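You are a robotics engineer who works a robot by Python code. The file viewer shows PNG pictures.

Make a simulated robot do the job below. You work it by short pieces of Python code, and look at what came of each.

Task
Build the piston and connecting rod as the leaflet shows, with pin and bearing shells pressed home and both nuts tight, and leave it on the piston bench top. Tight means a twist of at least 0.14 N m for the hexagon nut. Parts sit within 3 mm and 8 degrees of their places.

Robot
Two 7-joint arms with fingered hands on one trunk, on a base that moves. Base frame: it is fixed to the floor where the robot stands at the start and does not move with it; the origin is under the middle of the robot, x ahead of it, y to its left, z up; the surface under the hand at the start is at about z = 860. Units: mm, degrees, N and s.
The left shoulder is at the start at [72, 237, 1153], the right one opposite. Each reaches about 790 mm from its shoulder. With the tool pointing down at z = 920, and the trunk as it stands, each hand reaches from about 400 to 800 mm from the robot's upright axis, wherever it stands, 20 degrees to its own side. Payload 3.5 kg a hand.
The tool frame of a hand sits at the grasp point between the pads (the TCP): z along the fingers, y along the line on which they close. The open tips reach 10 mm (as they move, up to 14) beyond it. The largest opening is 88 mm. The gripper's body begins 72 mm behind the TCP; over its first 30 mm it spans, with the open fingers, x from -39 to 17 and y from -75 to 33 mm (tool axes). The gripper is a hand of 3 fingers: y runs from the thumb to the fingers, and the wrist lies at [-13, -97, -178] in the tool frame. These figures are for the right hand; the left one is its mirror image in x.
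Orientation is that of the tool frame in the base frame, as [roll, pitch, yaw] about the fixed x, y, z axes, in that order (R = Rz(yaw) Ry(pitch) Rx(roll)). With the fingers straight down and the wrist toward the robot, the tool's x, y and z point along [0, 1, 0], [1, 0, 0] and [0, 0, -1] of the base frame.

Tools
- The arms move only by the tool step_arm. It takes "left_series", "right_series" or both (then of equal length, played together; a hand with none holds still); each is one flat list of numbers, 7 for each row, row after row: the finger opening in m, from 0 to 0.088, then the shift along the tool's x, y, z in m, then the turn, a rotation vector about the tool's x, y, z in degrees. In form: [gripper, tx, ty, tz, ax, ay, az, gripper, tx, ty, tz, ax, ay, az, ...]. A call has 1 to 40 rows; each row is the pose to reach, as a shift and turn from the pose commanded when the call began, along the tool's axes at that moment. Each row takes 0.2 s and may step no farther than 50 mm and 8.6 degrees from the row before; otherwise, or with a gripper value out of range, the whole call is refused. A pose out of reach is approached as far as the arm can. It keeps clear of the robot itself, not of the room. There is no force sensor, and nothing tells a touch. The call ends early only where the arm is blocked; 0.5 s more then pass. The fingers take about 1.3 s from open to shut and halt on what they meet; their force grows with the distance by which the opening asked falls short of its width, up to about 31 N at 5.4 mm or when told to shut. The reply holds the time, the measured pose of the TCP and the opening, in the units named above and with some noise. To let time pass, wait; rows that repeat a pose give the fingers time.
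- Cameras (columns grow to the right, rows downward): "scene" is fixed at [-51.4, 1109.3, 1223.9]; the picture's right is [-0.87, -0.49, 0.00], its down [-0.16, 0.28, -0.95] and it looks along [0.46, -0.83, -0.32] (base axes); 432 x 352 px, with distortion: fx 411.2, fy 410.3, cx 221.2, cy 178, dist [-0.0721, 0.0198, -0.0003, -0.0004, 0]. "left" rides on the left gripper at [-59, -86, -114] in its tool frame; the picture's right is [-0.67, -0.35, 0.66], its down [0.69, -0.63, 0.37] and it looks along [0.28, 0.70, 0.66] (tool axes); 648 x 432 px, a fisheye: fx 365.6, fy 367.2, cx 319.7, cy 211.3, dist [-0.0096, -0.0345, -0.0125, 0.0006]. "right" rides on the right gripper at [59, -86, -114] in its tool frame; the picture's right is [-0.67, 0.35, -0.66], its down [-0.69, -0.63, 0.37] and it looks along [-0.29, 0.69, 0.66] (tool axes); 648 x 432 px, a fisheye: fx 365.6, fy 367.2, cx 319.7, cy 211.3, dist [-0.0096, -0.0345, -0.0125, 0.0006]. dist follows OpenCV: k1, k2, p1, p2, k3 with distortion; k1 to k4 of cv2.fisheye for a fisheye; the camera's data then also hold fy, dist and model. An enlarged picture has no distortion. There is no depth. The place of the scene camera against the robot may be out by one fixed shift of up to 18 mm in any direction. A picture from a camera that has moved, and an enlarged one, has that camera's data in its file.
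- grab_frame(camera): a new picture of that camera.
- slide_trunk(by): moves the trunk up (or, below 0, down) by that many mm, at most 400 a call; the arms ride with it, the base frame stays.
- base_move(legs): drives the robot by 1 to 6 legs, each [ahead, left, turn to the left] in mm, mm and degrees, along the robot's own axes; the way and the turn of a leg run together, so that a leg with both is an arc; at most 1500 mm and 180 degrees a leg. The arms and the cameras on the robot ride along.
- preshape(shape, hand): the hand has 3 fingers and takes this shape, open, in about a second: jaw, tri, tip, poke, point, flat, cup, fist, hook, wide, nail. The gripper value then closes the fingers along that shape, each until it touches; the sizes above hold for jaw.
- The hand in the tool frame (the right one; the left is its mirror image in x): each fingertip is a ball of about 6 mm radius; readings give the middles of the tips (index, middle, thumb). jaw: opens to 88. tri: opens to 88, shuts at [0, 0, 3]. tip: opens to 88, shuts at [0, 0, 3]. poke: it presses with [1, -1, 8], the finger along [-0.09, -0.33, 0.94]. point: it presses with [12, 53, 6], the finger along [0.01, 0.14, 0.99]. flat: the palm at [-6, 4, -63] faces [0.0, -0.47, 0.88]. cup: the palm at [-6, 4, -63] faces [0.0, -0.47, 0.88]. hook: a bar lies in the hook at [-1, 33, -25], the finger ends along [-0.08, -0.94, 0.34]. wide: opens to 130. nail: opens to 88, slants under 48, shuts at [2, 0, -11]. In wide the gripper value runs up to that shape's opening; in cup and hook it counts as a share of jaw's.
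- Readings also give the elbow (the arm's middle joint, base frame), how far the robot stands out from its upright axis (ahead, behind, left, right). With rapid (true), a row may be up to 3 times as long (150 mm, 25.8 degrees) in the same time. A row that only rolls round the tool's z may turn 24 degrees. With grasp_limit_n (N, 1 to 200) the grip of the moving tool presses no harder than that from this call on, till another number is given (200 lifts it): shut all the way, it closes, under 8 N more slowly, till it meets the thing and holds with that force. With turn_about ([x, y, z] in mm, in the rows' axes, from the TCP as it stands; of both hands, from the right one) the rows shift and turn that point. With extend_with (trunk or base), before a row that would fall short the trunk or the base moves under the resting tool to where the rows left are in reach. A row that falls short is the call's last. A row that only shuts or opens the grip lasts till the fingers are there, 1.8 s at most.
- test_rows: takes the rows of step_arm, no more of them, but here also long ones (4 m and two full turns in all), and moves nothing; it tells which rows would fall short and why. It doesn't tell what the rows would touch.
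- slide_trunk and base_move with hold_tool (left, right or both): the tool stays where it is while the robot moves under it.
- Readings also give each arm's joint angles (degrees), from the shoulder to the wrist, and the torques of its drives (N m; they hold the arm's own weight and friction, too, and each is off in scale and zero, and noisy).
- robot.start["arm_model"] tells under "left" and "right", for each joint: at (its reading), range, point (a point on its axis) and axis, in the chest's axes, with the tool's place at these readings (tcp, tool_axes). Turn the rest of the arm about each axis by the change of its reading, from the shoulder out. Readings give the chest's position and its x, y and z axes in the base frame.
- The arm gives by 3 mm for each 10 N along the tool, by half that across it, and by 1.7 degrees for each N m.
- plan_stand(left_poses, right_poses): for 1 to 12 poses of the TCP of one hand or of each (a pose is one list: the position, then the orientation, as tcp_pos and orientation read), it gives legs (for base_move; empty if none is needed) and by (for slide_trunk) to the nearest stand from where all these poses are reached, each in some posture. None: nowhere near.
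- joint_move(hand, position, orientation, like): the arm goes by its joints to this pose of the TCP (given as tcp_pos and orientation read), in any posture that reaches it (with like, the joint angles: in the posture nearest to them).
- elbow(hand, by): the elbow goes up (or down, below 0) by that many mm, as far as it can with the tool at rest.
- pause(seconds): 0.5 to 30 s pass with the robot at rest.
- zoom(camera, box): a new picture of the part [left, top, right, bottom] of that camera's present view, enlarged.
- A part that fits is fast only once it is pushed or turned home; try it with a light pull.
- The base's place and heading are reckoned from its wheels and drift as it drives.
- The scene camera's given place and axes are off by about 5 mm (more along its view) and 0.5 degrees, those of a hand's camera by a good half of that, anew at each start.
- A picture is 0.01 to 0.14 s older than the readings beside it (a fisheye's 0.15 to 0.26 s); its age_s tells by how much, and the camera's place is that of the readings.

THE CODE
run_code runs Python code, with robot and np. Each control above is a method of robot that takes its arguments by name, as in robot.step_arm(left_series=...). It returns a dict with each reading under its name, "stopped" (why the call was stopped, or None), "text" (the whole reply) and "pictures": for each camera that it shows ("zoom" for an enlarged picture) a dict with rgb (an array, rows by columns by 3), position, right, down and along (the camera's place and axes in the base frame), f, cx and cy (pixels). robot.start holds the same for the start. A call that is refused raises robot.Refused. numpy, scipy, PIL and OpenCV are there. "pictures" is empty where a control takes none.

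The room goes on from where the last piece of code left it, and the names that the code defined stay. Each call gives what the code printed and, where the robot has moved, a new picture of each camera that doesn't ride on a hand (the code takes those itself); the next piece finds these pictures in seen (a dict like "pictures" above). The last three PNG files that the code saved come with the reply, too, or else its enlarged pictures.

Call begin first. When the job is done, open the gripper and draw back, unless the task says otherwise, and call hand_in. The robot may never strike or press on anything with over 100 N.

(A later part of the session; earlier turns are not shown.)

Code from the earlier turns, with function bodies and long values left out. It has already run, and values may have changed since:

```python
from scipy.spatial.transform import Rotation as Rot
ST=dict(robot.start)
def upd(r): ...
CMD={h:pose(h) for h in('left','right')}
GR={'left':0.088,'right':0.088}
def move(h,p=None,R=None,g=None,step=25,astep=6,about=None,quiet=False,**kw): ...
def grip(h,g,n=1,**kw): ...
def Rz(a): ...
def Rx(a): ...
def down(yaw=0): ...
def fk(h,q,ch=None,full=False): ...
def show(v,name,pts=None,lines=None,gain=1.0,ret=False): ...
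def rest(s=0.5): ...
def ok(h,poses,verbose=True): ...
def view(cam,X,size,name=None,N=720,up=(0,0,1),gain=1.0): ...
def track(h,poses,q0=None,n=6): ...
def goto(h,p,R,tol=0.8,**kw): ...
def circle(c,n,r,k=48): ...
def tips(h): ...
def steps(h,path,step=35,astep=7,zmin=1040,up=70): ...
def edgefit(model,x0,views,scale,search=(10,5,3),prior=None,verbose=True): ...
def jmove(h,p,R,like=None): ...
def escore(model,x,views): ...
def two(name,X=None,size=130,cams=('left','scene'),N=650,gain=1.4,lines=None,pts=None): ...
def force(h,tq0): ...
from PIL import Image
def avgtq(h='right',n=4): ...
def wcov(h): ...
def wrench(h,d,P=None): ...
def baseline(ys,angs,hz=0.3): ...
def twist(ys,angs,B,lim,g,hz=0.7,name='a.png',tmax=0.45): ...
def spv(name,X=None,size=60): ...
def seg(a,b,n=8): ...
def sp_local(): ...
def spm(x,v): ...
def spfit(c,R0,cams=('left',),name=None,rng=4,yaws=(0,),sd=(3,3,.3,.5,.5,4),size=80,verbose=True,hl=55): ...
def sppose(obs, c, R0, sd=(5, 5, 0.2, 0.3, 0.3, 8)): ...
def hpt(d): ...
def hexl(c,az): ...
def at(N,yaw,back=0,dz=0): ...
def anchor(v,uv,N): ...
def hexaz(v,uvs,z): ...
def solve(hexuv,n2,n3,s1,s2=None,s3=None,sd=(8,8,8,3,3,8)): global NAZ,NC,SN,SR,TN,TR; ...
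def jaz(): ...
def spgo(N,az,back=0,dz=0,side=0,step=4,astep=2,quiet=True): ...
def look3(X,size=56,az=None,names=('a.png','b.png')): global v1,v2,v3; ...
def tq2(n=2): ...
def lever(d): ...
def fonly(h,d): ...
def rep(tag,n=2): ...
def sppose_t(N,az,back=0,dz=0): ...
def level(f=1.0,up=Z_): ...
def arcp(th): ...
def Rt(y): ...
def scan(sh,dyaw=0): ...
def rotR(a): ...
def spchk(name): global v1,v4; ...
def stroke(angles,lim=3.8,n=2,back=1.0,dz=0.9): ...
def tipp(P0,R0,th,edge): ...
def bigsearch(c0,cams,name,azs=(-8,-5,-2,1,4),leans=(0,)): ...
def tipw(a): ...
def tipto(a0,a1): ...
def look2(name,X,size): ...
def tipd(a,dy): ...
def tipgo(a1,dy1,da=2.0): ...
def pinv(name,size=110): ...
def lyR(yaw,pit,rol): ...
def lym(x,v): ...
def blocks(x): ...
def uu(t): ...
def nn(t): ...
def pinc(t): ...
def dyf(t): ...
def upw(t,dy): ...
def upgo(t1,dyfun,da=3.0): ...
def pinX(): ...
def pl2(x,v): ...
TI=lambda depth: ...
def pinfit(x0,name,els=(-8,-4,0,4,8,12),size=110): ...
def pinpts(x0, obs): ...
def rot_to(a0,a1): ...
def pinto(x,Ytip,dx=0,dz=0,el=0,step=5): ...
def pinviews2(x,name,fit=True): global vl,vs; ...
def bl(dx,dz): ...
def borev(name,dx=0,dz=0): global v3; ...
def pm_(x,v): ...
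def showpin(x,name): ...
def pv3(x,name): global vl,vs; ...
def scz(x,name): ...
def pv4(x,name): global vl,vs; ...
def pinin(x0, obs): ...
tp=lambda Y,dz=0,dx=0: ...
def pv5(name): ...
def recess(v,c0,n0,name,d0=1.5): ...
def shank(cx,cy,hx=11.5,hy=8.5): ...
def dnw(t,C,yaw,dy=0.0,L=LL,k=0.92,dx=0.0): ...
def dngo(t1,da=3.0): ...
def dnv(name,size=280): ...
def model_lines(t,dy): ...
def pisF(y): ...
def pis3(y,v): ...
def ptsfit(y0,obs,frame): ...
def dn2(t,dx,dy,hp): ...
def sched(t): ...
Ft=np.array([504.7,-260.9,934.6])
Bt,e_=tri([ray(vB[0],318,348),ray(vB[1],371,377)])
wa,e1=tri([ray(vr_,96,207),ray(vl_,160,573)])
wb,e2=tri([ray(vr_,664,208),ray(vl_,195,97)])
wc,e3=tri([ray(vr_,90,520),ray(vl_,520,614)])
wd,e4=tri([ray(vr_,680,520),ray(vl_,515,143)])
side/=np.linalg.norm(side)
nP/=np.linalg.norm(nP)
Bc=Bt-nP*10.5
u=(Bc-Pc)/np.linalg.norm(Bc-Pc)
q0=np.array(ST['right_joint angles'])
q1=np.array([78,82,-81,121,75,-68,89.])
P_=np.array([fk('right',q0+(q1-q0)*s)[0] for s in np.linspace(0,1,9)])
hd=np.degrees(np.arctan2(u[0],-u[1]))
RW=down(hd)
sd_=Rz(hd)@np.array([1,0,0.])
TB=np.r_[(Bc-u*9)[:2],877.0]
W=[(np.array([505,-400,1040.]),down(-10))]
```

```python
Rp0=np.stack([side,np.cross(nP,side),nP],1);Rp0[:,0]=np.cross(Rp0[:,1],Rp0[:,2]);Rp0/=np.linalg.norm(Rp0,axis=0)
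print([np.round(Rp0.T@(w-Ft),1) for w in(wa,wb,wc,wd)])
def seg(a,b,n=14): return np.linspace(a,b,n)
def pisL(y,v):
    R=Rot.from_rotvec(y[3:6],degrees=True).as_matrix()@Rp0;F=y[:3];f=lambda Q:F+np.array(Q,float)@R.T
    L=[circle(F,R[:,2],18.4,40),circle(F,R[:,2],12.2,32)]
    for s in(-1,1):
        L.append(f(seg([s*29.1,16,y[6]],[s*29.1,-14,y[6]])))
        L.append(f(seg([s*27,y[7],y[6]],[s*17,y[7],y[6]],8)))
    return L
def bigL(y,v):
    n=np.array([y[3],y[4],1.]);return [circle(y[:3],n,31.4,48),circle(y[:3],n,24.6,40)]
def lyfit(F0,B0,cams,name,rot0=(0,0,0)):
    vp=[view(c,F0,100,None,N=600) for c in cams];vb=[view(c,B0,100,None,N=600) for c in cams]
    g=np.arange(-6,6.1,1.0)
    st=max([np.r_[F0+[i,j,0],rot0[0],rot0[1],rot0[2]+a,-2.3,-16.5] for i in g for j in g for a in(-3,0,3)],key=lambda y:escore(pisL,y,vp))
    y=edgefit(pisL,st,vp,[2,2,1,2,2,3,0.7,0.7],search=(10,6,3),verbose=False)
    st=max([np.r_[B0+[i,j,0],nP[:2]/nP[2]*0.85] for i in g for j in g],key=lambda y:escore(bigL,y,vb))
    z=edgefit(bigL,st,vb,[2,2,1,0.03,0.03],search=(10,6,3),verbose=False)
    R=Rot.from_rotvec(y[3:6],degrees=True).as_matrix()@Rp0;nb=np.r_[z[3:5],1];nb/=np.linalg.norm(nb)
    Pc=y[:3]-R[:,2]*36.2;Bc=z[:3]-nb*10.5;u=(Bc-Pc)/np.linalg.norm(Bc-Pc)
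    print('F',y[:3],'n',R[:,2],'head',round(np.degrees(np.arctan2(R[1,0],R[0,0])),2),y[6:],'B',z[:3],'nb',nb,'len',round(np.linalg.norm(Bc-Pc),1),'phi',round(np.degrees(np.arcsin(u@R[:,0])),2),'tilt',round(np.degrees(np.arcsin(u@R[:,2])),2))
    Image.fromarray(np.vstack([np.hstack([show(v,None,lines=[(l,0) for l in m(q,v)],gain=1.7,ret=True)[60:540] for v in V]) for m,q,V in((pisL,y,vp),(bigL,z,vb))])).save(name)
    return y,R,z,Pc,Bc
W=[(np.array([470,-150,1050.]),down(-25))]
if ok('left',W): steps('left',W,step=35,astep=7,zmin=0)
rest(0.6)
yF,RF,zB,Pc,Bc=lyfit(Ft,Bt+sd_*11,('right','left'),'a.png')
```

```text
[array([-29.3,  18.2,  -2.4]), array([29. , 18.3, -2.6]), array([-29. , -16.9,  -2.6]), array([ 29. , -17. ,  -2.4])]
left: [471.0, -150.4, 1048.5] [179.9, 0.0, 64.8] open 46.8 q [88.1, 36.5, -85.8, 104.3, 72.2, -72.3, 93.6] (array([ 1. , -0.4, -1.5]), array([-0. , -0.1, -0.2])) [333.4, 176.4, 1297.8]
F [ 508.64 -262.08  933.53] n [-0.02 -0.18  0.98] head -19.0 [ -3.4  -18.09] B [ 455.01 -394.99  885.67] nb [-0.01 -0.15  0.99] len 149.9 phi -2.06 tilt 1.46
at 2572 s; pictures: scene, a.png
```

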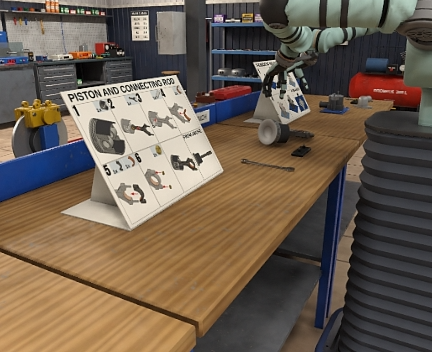

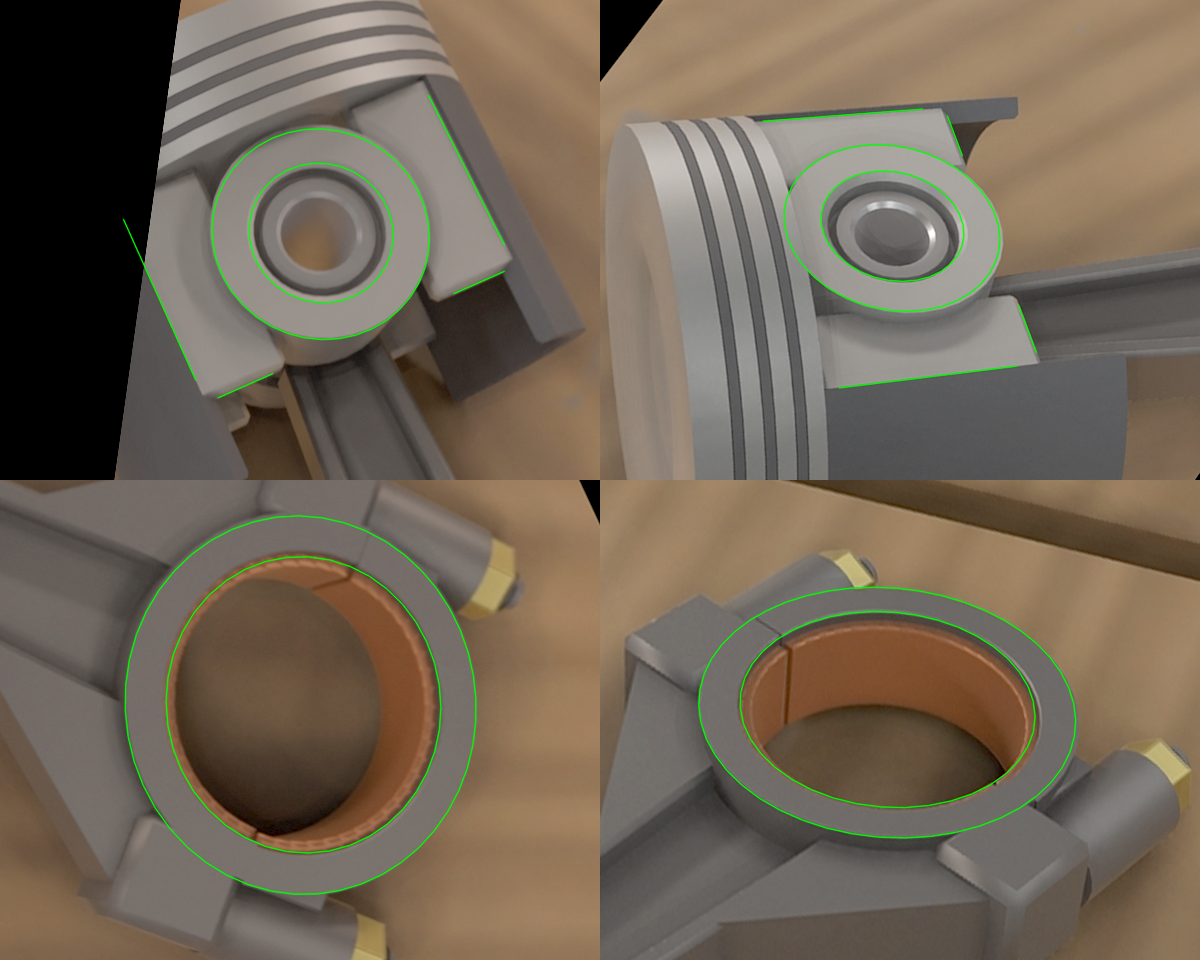

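```python
def nudge(d):
    u=(Bc-Pc)/np.linalg.norm(Bc-Pc);hd=np.degrees(np.arctan2(u[0],-u[1]))
    RW=down(hd);s=Rz(hd)@np.array([1,0,0.]);TB=np.r_[(Bc-u*9)[:2],877.5]
    W=[(TB+[0,0,100],RW),(TB+[0,0,30],RW),(TB,RW),(TB+s*(d+3*np.sign(d)),RW)]
    GR['right']=0.110
    if not ok('right',W): return
    steps('right',W[:2],step=30,astep=7,zmin=0);move('right',*W[2],step=8,quiet=True)
    grip('right',96,2,quiet=True);move('right',*W[3],step=2,quiet=True);print((tips('right')-TB)@s)
    grip('right',112,2,quiet=True);move('right',TB+s*d+[0,0,40],RW,step=15,quiet=True)
    W=[(np.array([505,-380,1040.]),down(-15))]
    if ok('right',W): steps('right',W,step=30,astep=7,zmin=0)
    rest(0.6);return s
s_=nudge(7.5)
yF,RF,zB,Pc,Bc=lyfit(yF[:3]+s_*2,zB[:3]+s_*7.5,('right','left'),'a.png',rot0=yF[3:6])
```

```text
right: [458.8, -384.6, 975.8] [179.9, -0.3, 68.2] open 111.6 q [67.5, 68.2, -85.5, 119.1, 62.0, -86.4, 128.0] (array([ 0.4,  0.5, -1.7]), array([ 0.2, -0.2, -0.3])) [234.2, -594.3, 1265.7]
right: [460.0, -384.5, 906.7] [179.9, -0.2, 68.3] open 111.6 q [61.4, 62.2, -88.7, 111.6, 51.4, -80.9, 129.5] (array([ 1.6,  0.6, -0.8]), array([ 0.1, -0.2, -0.2])) [238.6, -581.8, 1224.7]
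[ 63.61  64.45 -46.32]
right: [505.4, -380.2, 1040.2] [179.7, -0.2, 75.0] open 111.3 q [77.4, 69.8, -84.2, 113.4, 71.7, -79.8, 111.2] (array([ 0.4, -0.2,  0.2]), array([ 0.1, -0.3, -0. ])) [241.7, -590.0, 1303.9]
F [ 509.38 -262.05  933.63] n [-0.01 -0.17  0.99] head -18.32 [ -3.   -17.16] B [ 461.36 -396.35  886.39] nb [-0.02 -0.16  0.99] len 148.4 phi -0.43 tilt 0.74
at 2583 s; pictures: scene, a.png
```

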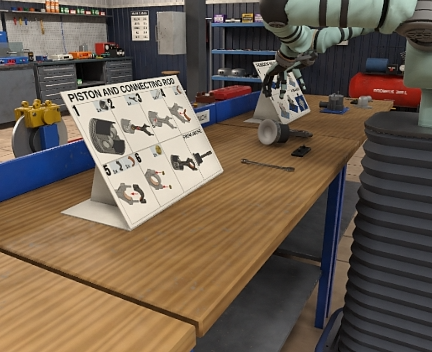

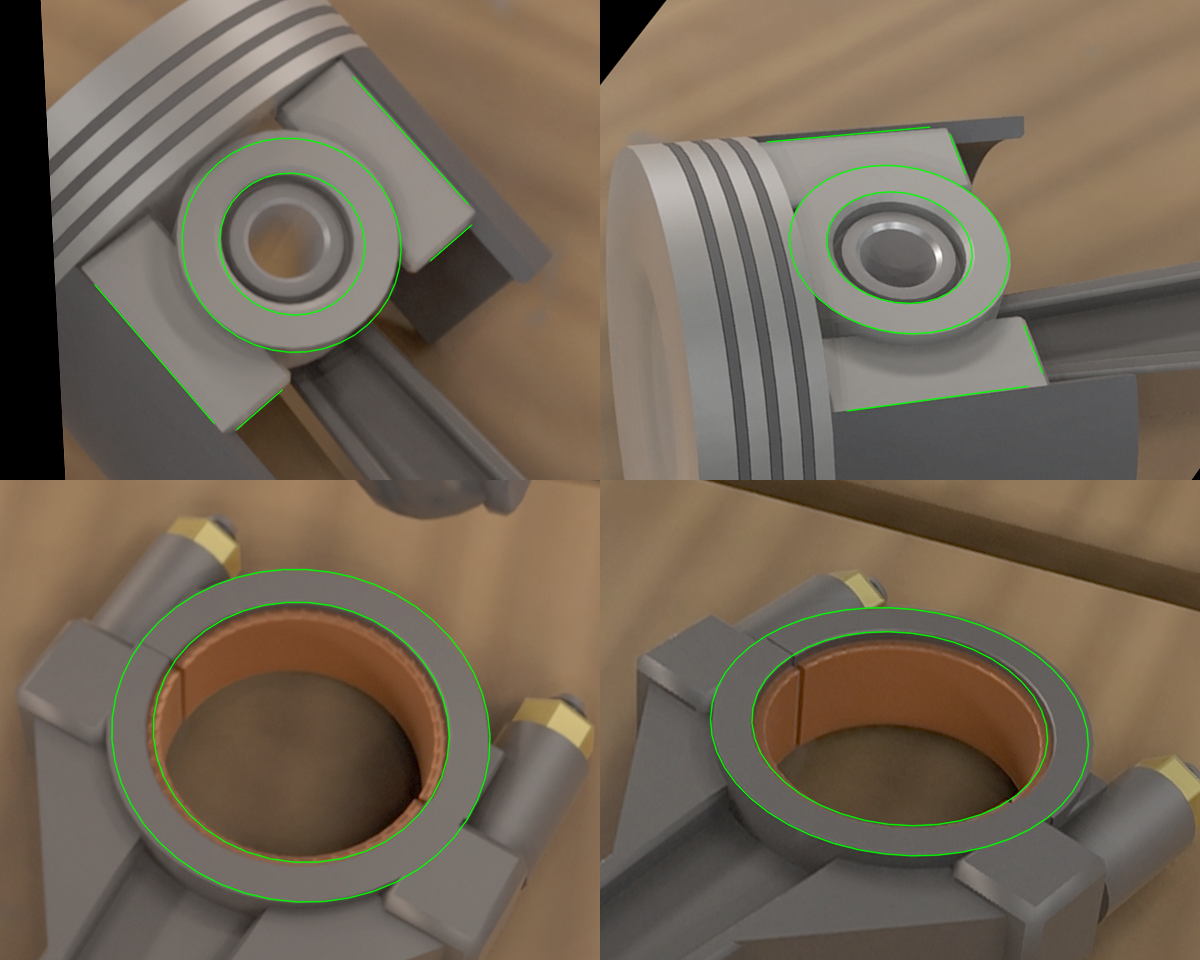

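```python
Fp=np.array([509.2,-261.9,933.7]);nF=np.array([-0.015,-0.18,0.983]);nF/=np.linalg.norm(nF)
upd(robot.preshape(shape='poke',hand='left'));GR['left']=0.0;rest(1.0)
grip('left',0,2,quiet=True)
fbL=np.array(ST['left_fingertips'])[0];print(ST['left_fingertips'])
Rk=down(-25)@Rx(-14)
bp=lambda h,d=0: (Fp+nF*h+d-Rk@fbL,Rk)
W=[bp(60),bp(14),bp(-14)]
track('left',W)
if ok('left',W):
    steps('left',W[:1],step=25,astep=7,zmin=0);goto('left',*W[1],step=10);rest(0.6)
    vs2=two('a.png',Fp+nF*8,70,cams=('left','right'),N=700,gain=1.7,pts=np.array([tips('left')[0],Fp,Fp+nF*14]));print(tips('left')[0]-Fp-nF*14,ST['left_fingertips'])
```

```text
[[-1.9, 0.1, 1.8], [8.1, -2.4, -38.6], [-4.8, -1.1, -34.0]]
   left [ 509. -271.  994.] [ 70.  11. -73.  80.  42. -73.  89.] 0.0 elbow [ 317.   75. 1168.] wrist [ 390. -201. 1144.]
   left [ 509. -262.  949.] [ 64.   9. -72.  76.  34. -68.  86.] 0.0 elbow [ 301.   78. 1135.] wrist [ 391. -193. 1098.]
   left [ 510. -257.  922.] [ 60.   8. -71.  73.  29. -65.  84.] 0.0 elbow [ 289.   77. 1115.] wrist [ 391. -188. 1071.]
left: [507.5, -270.9, 994.1] [166.1, -0.1, 64.8] open 0.1 q [82.2, 13.3, -87.4, 80.9, 46.3, -66.6, 101.4] (array([-1.1, -0.1, -0.3]), array([ 0.1,  0. , -0.2])) [333.3, 71.0, 1222.3]
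left: [509.3, -263.1, 949.5] [165.7, -0.1, 64.8] open 0.1 q [77.8, 11.5, -90.5, 76.7, 39.4, -61.9, 102.5] err (array([-0. , -0.6,  0.3]), array([-0. , -0.3, -0.2])) elbow [325.2, 71.8, 1199.0]
[-0.01 -0.53  0.51] [[-1.9, 0.1, 1.8], [8.1, -2.4, -38.6], [-4.8, -1.1, -34.0]]
at 2590 s; pictures: scene, a.png
```

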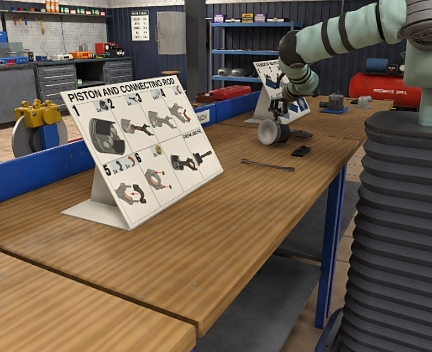

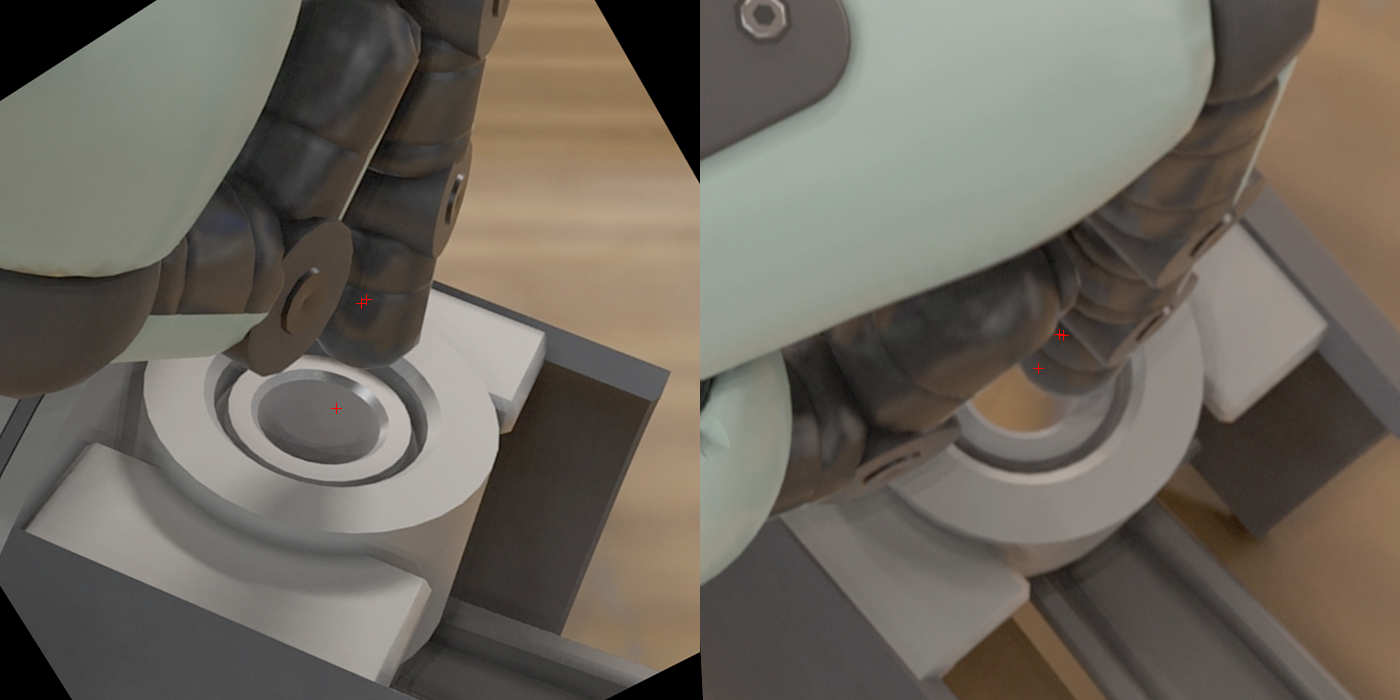

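```python
dtr=np.array([0.3,0.95,0.18])*1.7
move('left',*bp(7,dtr),step=4,quiet=True);rest(0.6)
tql,_=avgtq('left',3)
def pstep(h):
    move('left',*bp(h,dtr),step=1.5,quiet=True);rest(0.5);f=force('left',tql);b=tips('left')[0]-Fp-dtr
    print(h,'F',f,'|along|',round(-f@nF,1),'ball h',round(b@nF,2),'lat',b-nF*(b@nF),ST['left_fingertips'][0]);return -f@nF
def pview(name):
    return two(name,Fp+nF*2,55,cams=('left','right'),N=700,gain=1.8)
for h in(4,2,0,-2,-4):
    if pstep(h)>24: break
pview('a.png');
```

```text
4 F [ 1.09  1.1  -6.53] |along| 6.6 ball h 6.6 lat [ 1.22 -1.45 -0.25] [-1.7, 1.2, 1.8]
2 F [-1.09  3.6  -7.  ] |along| 7.5 ball h 5.89 lat [-1.94  0.13 -0.  ] [-1.3, -1.0, 1.4]
0 F [ -2.22   4.78 -11.24] |along| 11.9 ball h 4.78 lat [-5.78 -0.47 -0.17] [-3.3, -4.5, 1.8]
-2 F [ -4.07   5.69 -14.61] |along| 15.3 ball h 6.41 lat [-4.51 -0.36 -0.14] [-2.7, -3.3, 0.2]
-4 F [ -6.98   7.72 -17.57] |along| 18.6 ball h 6.39 lat [-3.69 -0.22 -0.1 ] [-2.4, -4.5, 0.4]
at 2599 s; pictures: scene, a.png
```

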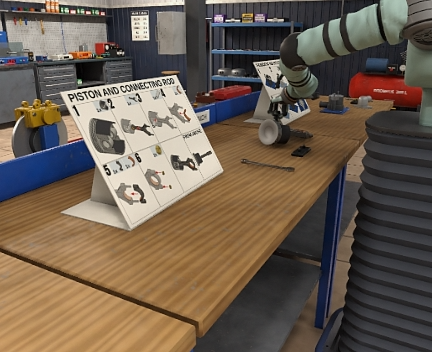

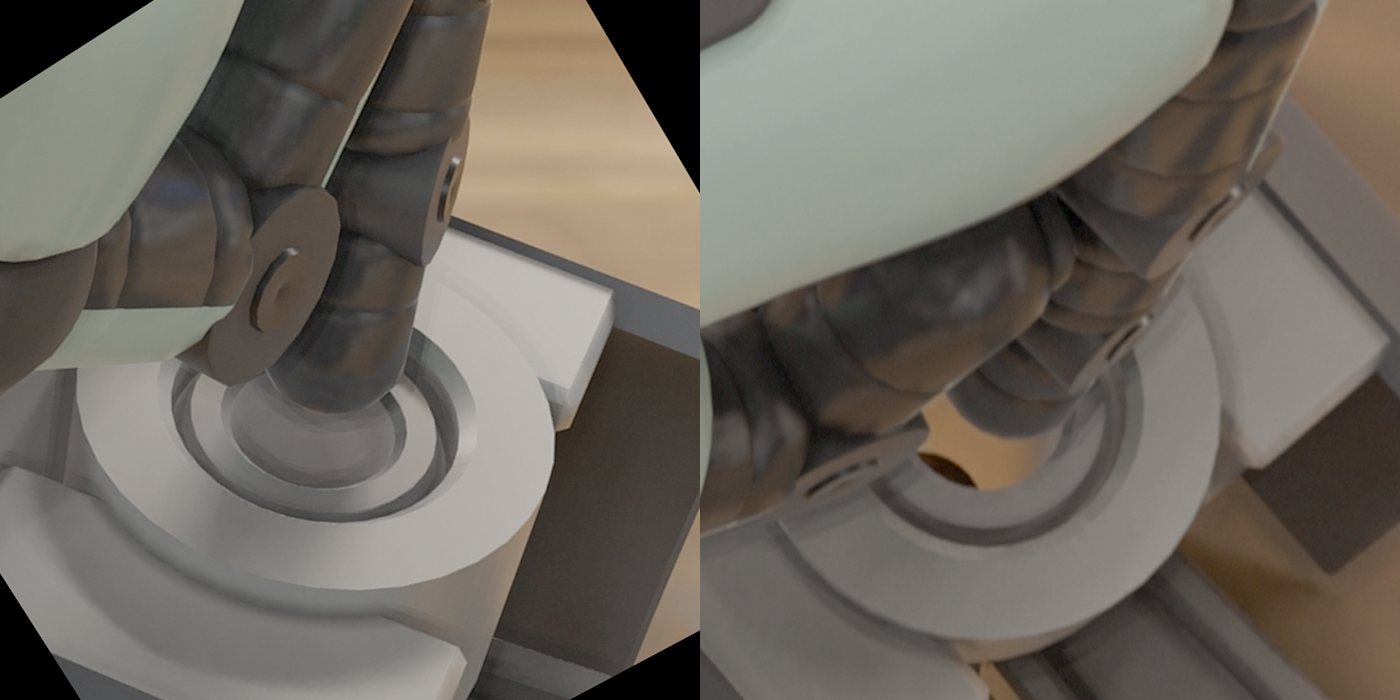

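```python
move('left',*bp(6,dtr),step=2,quiet=True);move('left',*bp(30,dtr),step=8,quiet=True)
Rk=down(-25)@Rx(-28)
W=[bp(45,np.array([10,25,0]))]
if ok('left',W+[bp(14),bp(-16)]): move('left',*W[0],step=12,astep=5)
rest(0.8);print(ST['left_fingertips'])
vl=view('left',Fp,55,None,N=700)
yl,nl,zl=recess(vl,Fp,nF,'a.png')
```

```text
left: [518.2, -242.2, 978.7] [151.9, -0.3, 64.8] open 0.1 q [73.3, 17.9, -88.8, 87.1, 19.7, -67.3, 113.4] err (array([-0.3,  0.7, -0.8]), array([ 0.2, -0.2, -0.2]))
[[-2.3, -2.1, 2.0], [8.1, -2.4, -38.6], [-5.0, -3.1, -34.0]]
fit [ 507.4  -259.72  931.37    0.     -0.03   18.59   12.04] inl 0.93
fit [2.36 0.03 9.37] inl 1.0
recess [2.36 0.03 9.37] view angle 52.5 side dir [-0.97  0.25  0.04]
at 2604 s; pictures: scene, a.png
```

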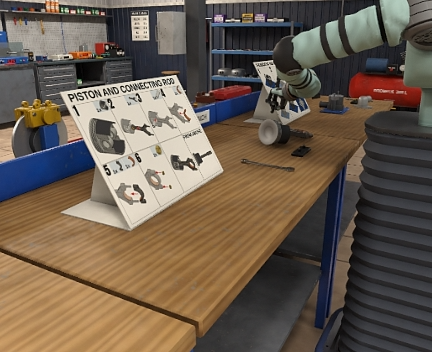

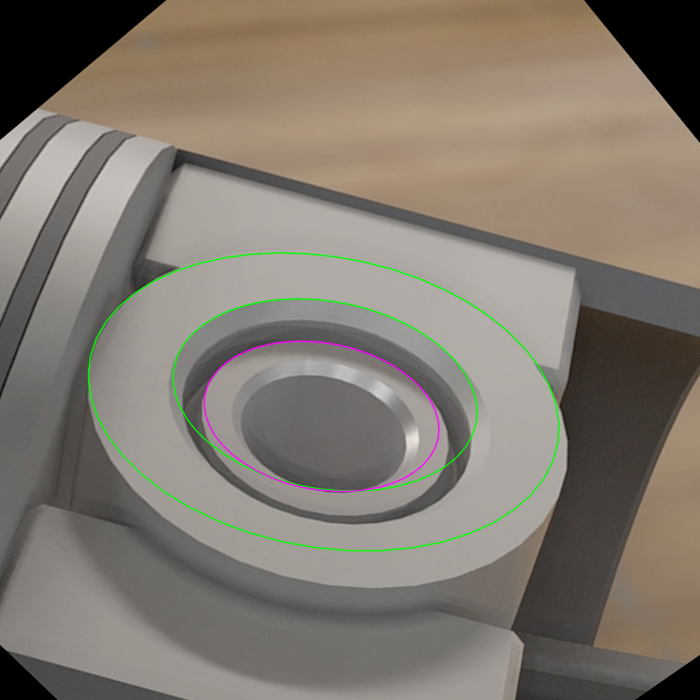

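```python
def recess(v,c0,n0,name,d0=1.5):
    n0=np.array(n0,float);n0/=np.linalg.norm(n0);a=np.cross(n0,[0.3,0.5,0.81]);a/=np.linalg.norm(a);b=np.cross(n0,a)
    def m1(y,v):
        n=n0+a*y[3]+b*y[4];n/=np.linalg.norm(n);return [circle(y[:3],n,y[5],48),circle(y[:3],n,y[6],48)]
    g=np.arange(-7,7.1,0.7);cand=[]
    for ta in(-0.12,0,0.12):
        for tb in(-0.12,0,0.12):
            st=max([np.r_[c0+v['right']*i+v['down']*j,ta,tb,18.4,12.3] for i in g for j in g],key=lambda y:escore(m1,y,[v]))
            y=edgefit(m1,st,[v],[2,2,2,0.08,0.08,0.05,0.1],search=(14,8,4),verbose=False);cand.append((escore(m1,y,[v]),len(cand),y))
    y=max(cand)[2];n=n0+a*y[3]+b*y[4];n/=np.linalg.norm(n)
    o=v['position']-y[:3];s=o-n*(o@n);ang=np.degrees(np.arctan2(np.linalg.norm(s),o@n));s/=np.linalg.norm(s);t=np.cross(n,s)
    def m2(z,v): return [circle(y[:3]-n*z[0]+t*z[1],n,z[2],48)]
    st=max([np.r_[d,e,9.5] for d in np.arange(-1,6,0.2) for e in(-0.4,0,0.4)],key=lambda z:escore(m2,z,[v]))
    z=edgefit(m2,st,[v],[1,0.5,0.2],search=(8,4,3),verbose=False)
    if name: show(v,name,lines=[(L,0) for L in m1(y,v)]+[(L,1) for L in m2(z,v)],gain=1.8)
    print('face',y[:3],'n',n,'recess',z,'view angle',round(ang,1));return y,n,z
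yl,nl,zl=recess(vl,Fp,nF,'a.png')
two('b.png',np.array([485,-325,900.]),280,cams=('right','scene'),N=700,gain=1.6);
```

```text
face [ 501.83 -259.29  934.35] n [-0.08 -0.18  0.98] recess [ 2.03 -0.    9.54] view angle 48.3
at 2604 s; pictures: a.png, b.png
```

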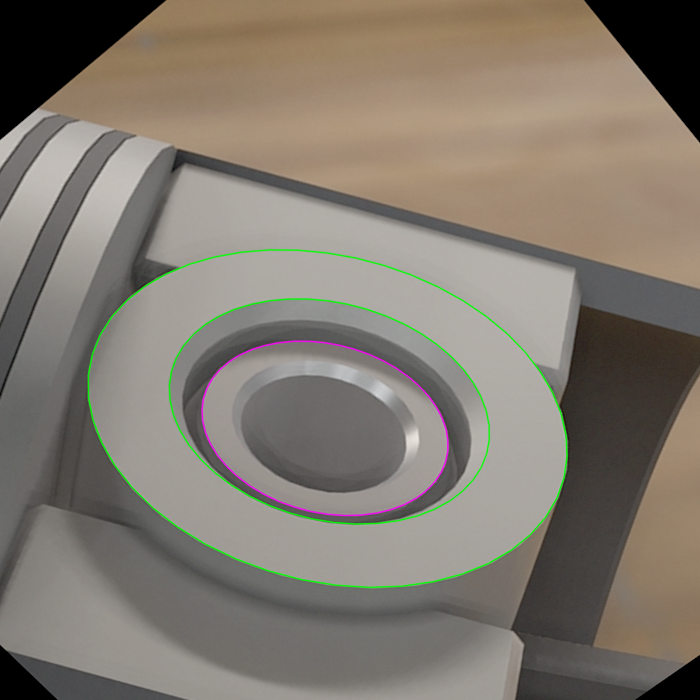

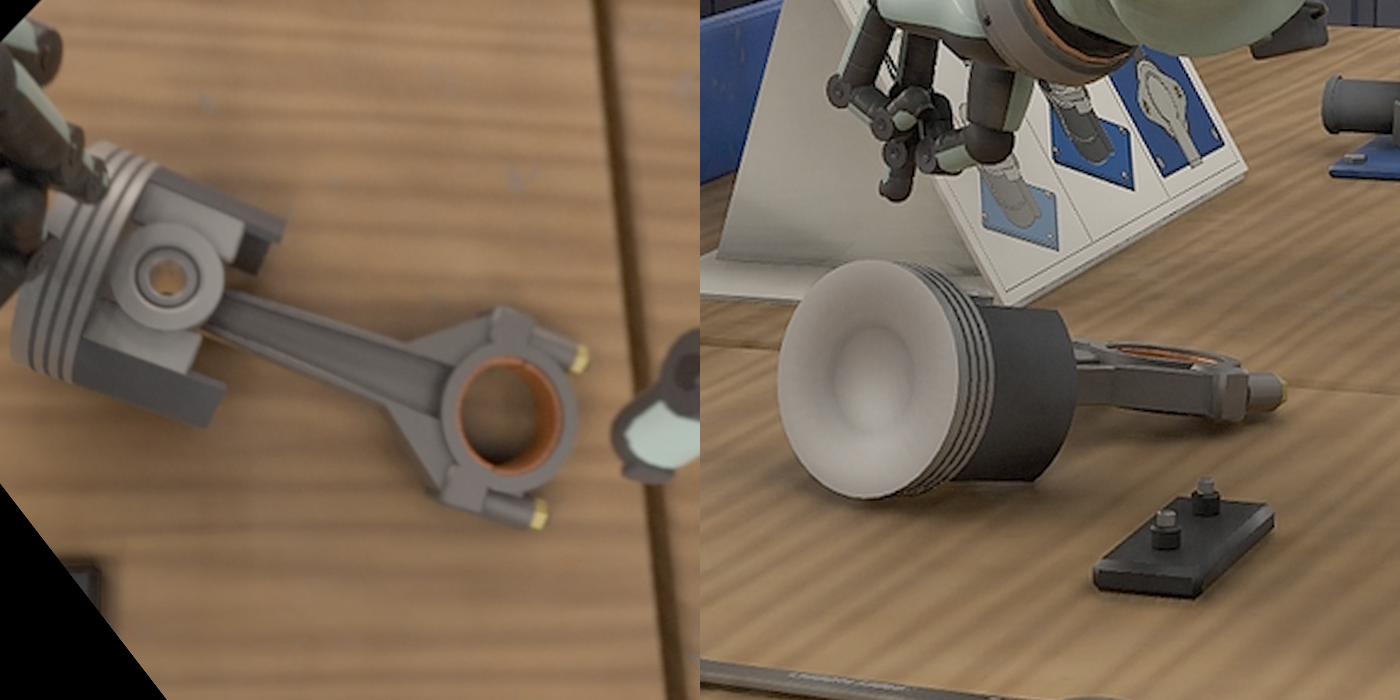

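```python
Fp=np.array([502.1,-259.4,934.0]);nF=np.array([-0.05,-0.18,0.982]);nF/=np.linalg.norm(nF)
fbL=np.array([-2.2,-1.5,1.9]);dtr=np.zeros(3)
W=[bp(25),bp(10),bp(-18)]
if ok('left',W):
    move('left',*W[0],step=10,quiet=True);goto('left',*W[1],step=6);rest(0.6)
    vs2=two('a.png',Fp+nF*4,60,cams=('left','right'),N=700,gain=1.7,pts=np.array([Fp,Fp+nF*10]));print(tips('left')[0]-Fp-nF*10,ST['left_fingertips'])
    show(view('scene',Fp+nF*15,70,None,N=600),'b.png',gain=1.6,pts=np.array([Fp,Fp+nF*10]))
```

```text
left: [503.3, -259.8, 945.7] [151.9, -0.1, 64.7] open 0.1 q [69.8, 13.0, -90.4, 82.5, 15.4, -67.6, 115.6] err (array([ 0.4, -0.4, -0.5]), array([ 0. , -0.1, -0.3])) elbow [311.6, 89.8, 1160.7]
[ 0.   -0.48 -0.69] [[-2.3, -2.1, 2.0], [8.1, -2.4, -38.6], [-5.0, -3.1, -34.0]]
at 2606 s; pictures: scene, a.png, b.png
```

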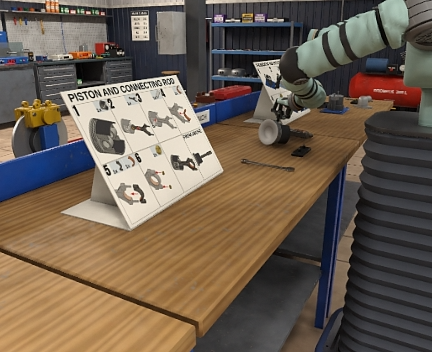

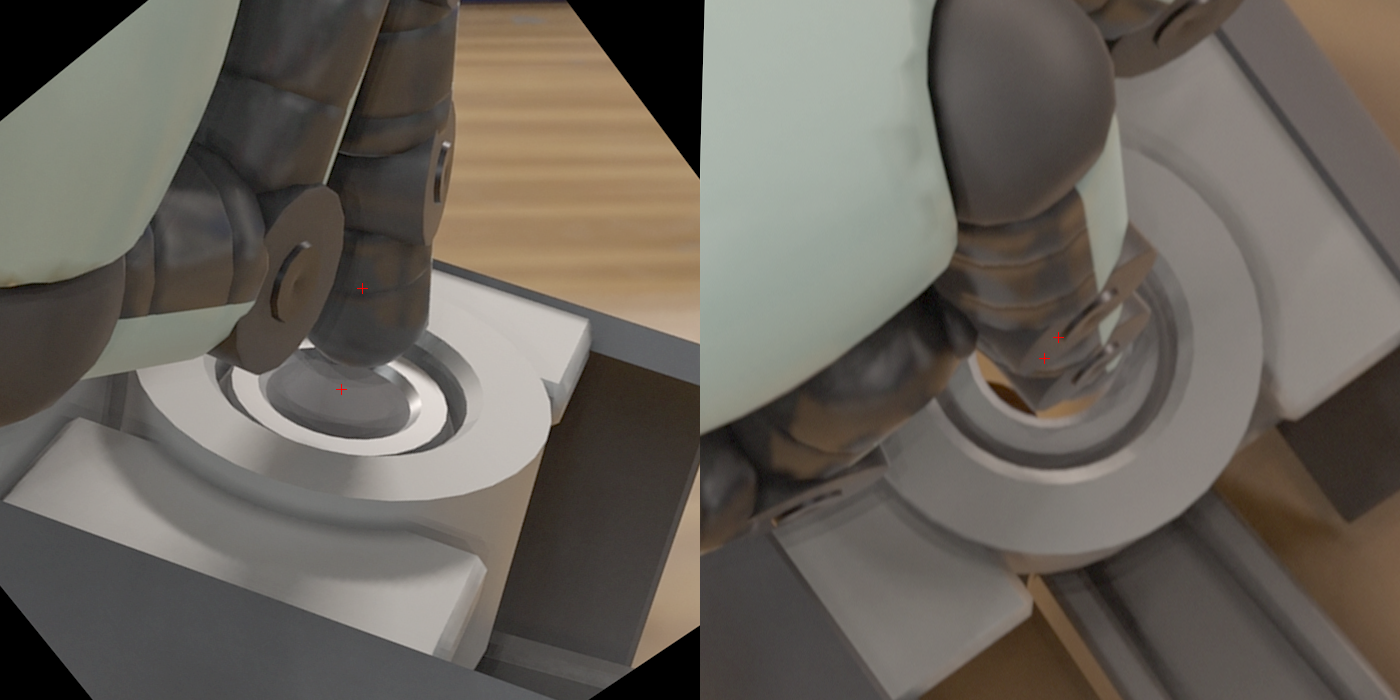

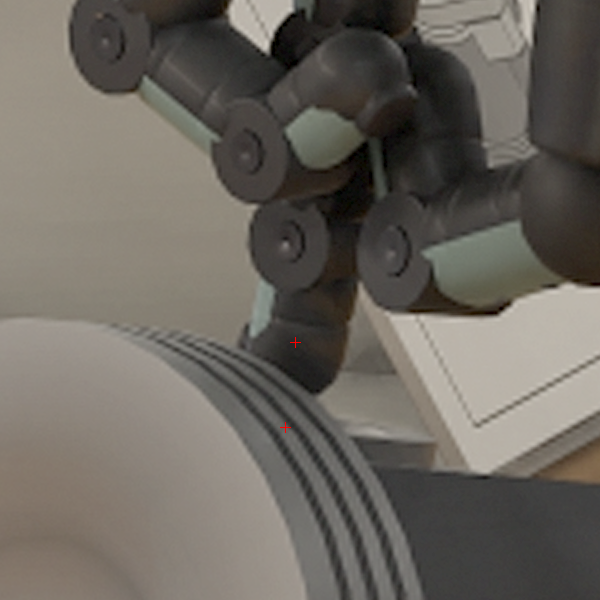

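```python
dtr=np.array([0.5,0.5,0.])
move('left',*bp(8,dtr),step=2,quiet=True);rest(0.6)
tql,_=avgtq('left',3)
for h in(5,3,1,-1,-3,-5):
    F=pstep(h);f=force('left',tql)
    if F>25 or np.linalg.norm(f[:2])>0.45*F+3: break
pview('a.png');
```

```text
5 F [-0.64  0.5  -0.35] |along| 0.4 ball h 4.48 lat [ 0.42 -0.4  -0.05] [-2.0, -0.1, 1.7]
3 F [-0.55  0.76 -2.88] |along| 2.9 ball h 5.05 lat [2.53 0.1  0.15] [-1.4, 1.9, 2.7]
1 F [ 0.88  1.52 -8.34] |along| 8.5 ball h 3.34 lat [ 3.05 -1.87 -0.19] [-2.0, 2.1, 3.4]
-1 F [  0.17   2.39 -10.37] |along| 10.6 ball h 2.42 lat [ 2.86 -1.76 -0.18] [-2.6, 1.3, 3.3]
-3 F [  0.41   3.14 -12.03] |along| 12.4 ball h 3.2 lat [ 2.73 -1.64 -0.16] [-1.7, 3.6, 3.1]
-5 F [  2.31   1.42 -17.73] |along| 17.8 ball h 3.81 lat [ 3.36 -1.74 -0.15] [-1.7, 3.6, 3.1]
at 2617 s; pictures: scene, a.png
```

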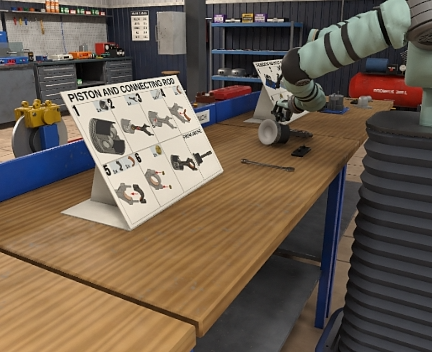

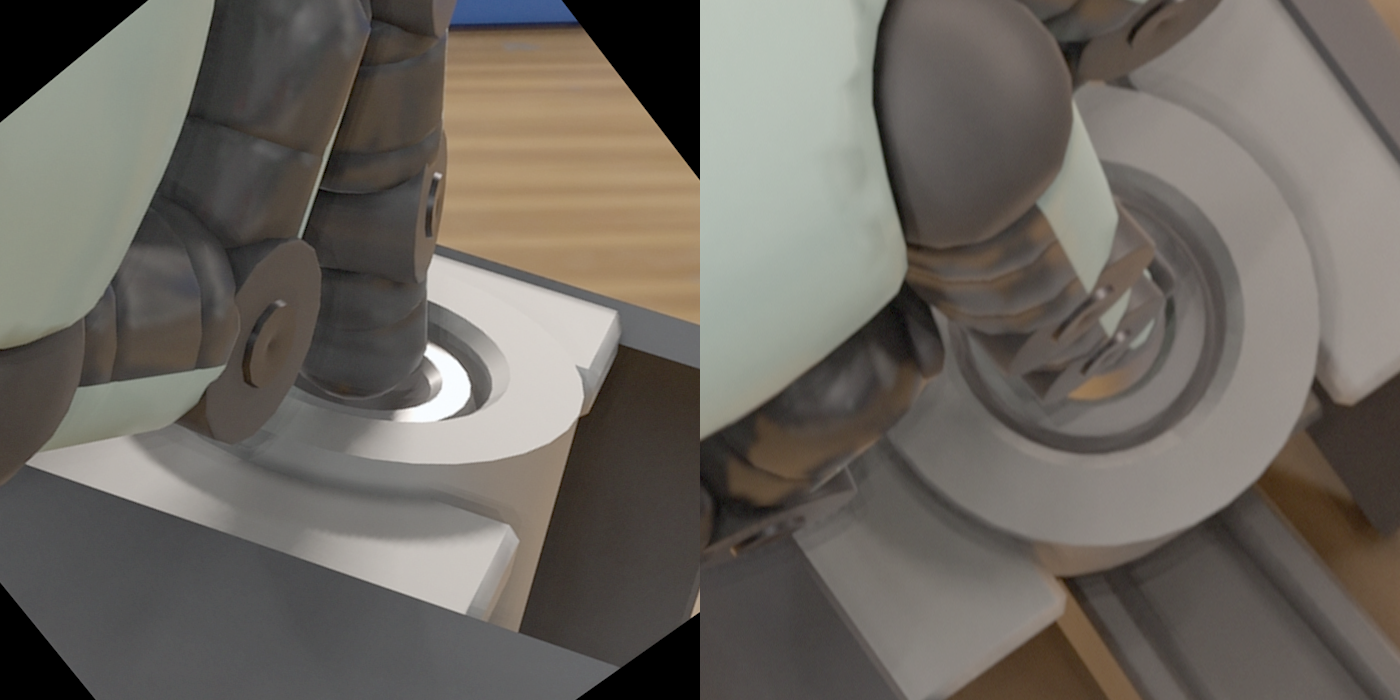

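```python
for h in(-7,-9,-11,-13,-15,-17,-19):
    F=pstep(h);f=force('left',tql)
    if F>42 or np.linalg.norm(f[:2])>0.4*F+3 or abs(ST['left_fingertips'][0][1])>9: break
pview('a.png');
```

```text
-7 F [  2.7    1.23 -21.39] |along| 21.4 ball h 3.86 lat [ 2.91 -0.79  0.  ] [-1.0, 3.1, 2.5]
-9 F [  1.87   2.49 -22.75] |along| 22.9 ball h 3.01 lat [ 2.3  -1.73 -0.2 ] [-2.1, 2.4, 3.3]
-11 F [  1.67   3.9  -26.48] |along| 26.8 ball h 3.14 lat [ 3.24 -0.74  0.03] [-1.0, 4.0, 3.8]
-13 F [  1.92   4.06 -32.06] |along| 32.3 ball h 3.06 lat [ 3.05 -0.75  0.02] [-1.0, 4.0, 3.8]
-15 F [  1.83   3.6  -36.55] |along| 36.6 ball h 1.54 lat [ 1.28 -1.81 -0.27] [-1.0, 4.0, 3.8]
-17 F [ -0.19   6.75 -39.51] |along| 40.0 ball h 1.42 lat [ 1.18 -1.55 -0.22] [-1.0, 4.0, 3.8]
-19 F [ -0.18   8.86 -42.71] |along| 43.5 ball h 2.44 lat [4.35 0.06 0.23] [-0.9, 5.5, 3.8]
at 2625 s; pictures: scene, a.png
```

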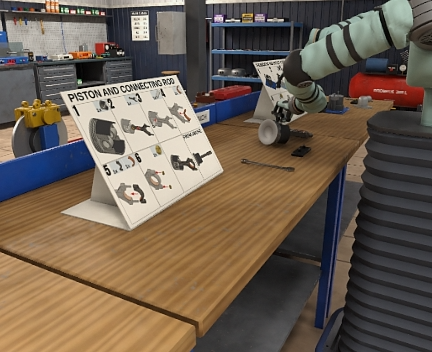

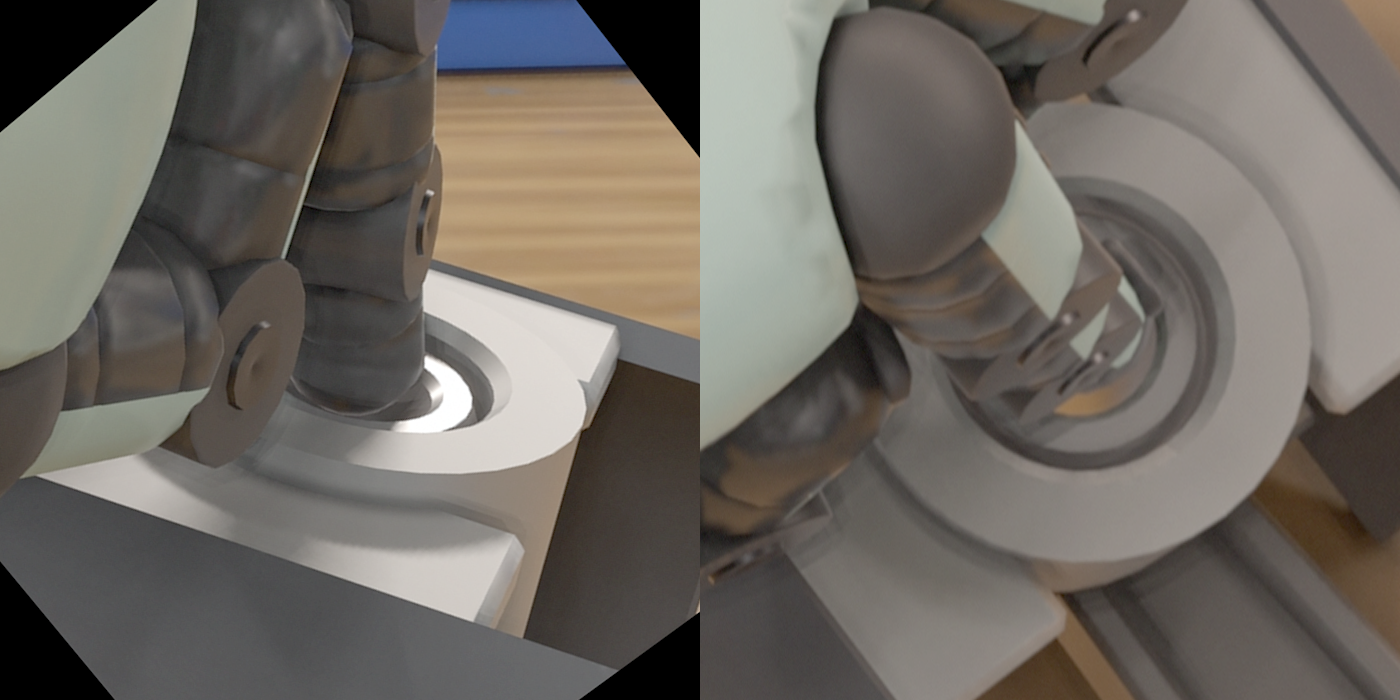

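```python
show(view('scene',Fp+nF*15,70,None,N=600),'b.png',gain=1.6)
move('left',*bp(6,dtr),step=2.5,quiet=True);move('left',*bp(30,dtr),step=8,quiet=True)
Rv=down(-25)@Rx(-20);W=[(Fp+nF*45+[10,25,0],Rv)]
if ok('left',W): move('left',*W[0],step=12,astep=5)
rest(0.8)
vl=view('left',Fp+[3,0,0],55,None,N=700)
yl,nl,zl=recess(vl,Fp+[3,0,0],nF,'a.png')
```

```text
left: [510.6, -243.0, 978.0] [160.0, 0.0, 64.8] open 0.1 q [76.3, 17.8, -88.3, 86.8, 32.4, -66.7, 107.4] err (array([ 0.8, -0.5, -0.2]), array([-0. , -0. , -0.2]))
face [ 506.56 -259.85  935.97] n [-0.04 -0.19  0.98] recess [ 2.03 -0.01  9.54] view angle 46.9
at 2631 s; pictures: scene, b.png, a.png
```

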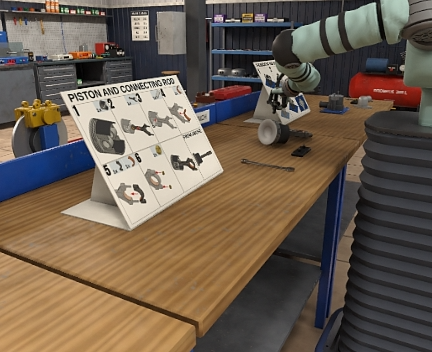

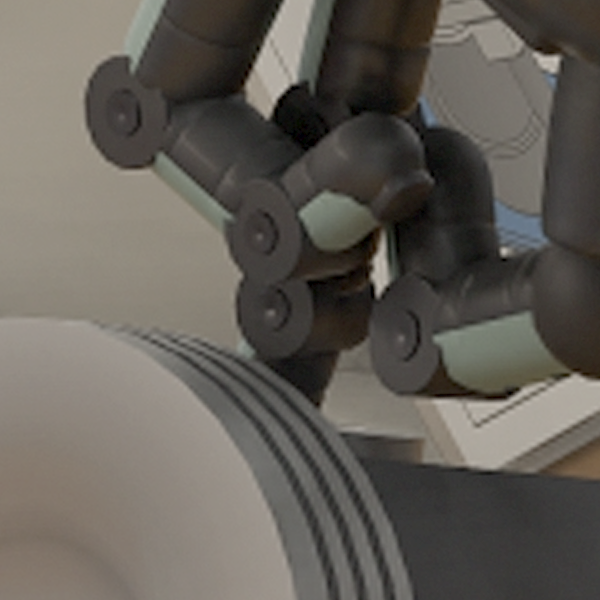

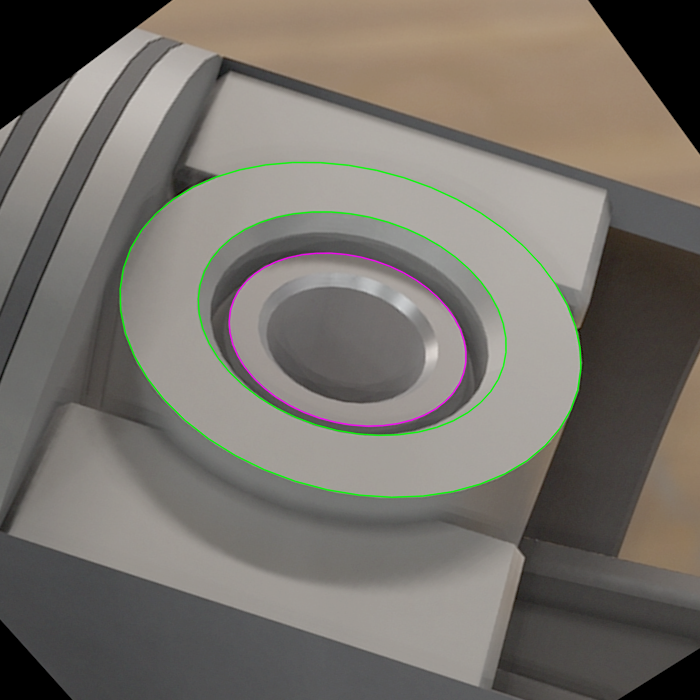

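```python
Fp=np.array([507.3,-260.3,934.5]);nF=np.array([-0.04,-0.19,0.98]);nF/=np.linalg.norm(nF)
W=[(np.array([500,-440,1070.]),down(-10))]
if ok('right',W): steps('right',W,step=30,astep=7,zmin=0)
Rv=down(-20)@Rx(14);camoff=np.array([-59,-86,-114.])
Pv=(Fp+nF*205-Rv@camoff,Rv);print(Pv[0])
W=[(CMD['left'][0]+[0,10,40],down(-22)@Rx(-5)),Pv]
if ok('left',W): steps('left',W,step=25,astep=6,zmin=0)
rest(0.8)
vl=view('left',Fp,45,None,N=900);print(vl['position']-Fp)
show(vl,'a.png',gain=1.7)
```

```text
right: [501.4, -439.8, 1070.6] [179.7, -0.1, 79.9] open 111.3 q [76.0, 81.3, -81.6, 113.9, 74.4, -68.9, 92.9] (array([1.4, 0.2, 0.6]), array([ 0. , -0.3, -0.1])) [193.1, -622.8, 1325.4]
[ 571.77 -262.95 1004.17]
left hand would fall short: row 4 (row 4: the arm is stretched; short by 6.0 mm and 1.0 degrees; the last pose is in reach with the trunk moved by -50.0 mm; with extend_with the robot looks for a place from which the rows are in reach)
[-134.66   15.17  126.74]
at 2633 s; pictures: scene, a.png
```

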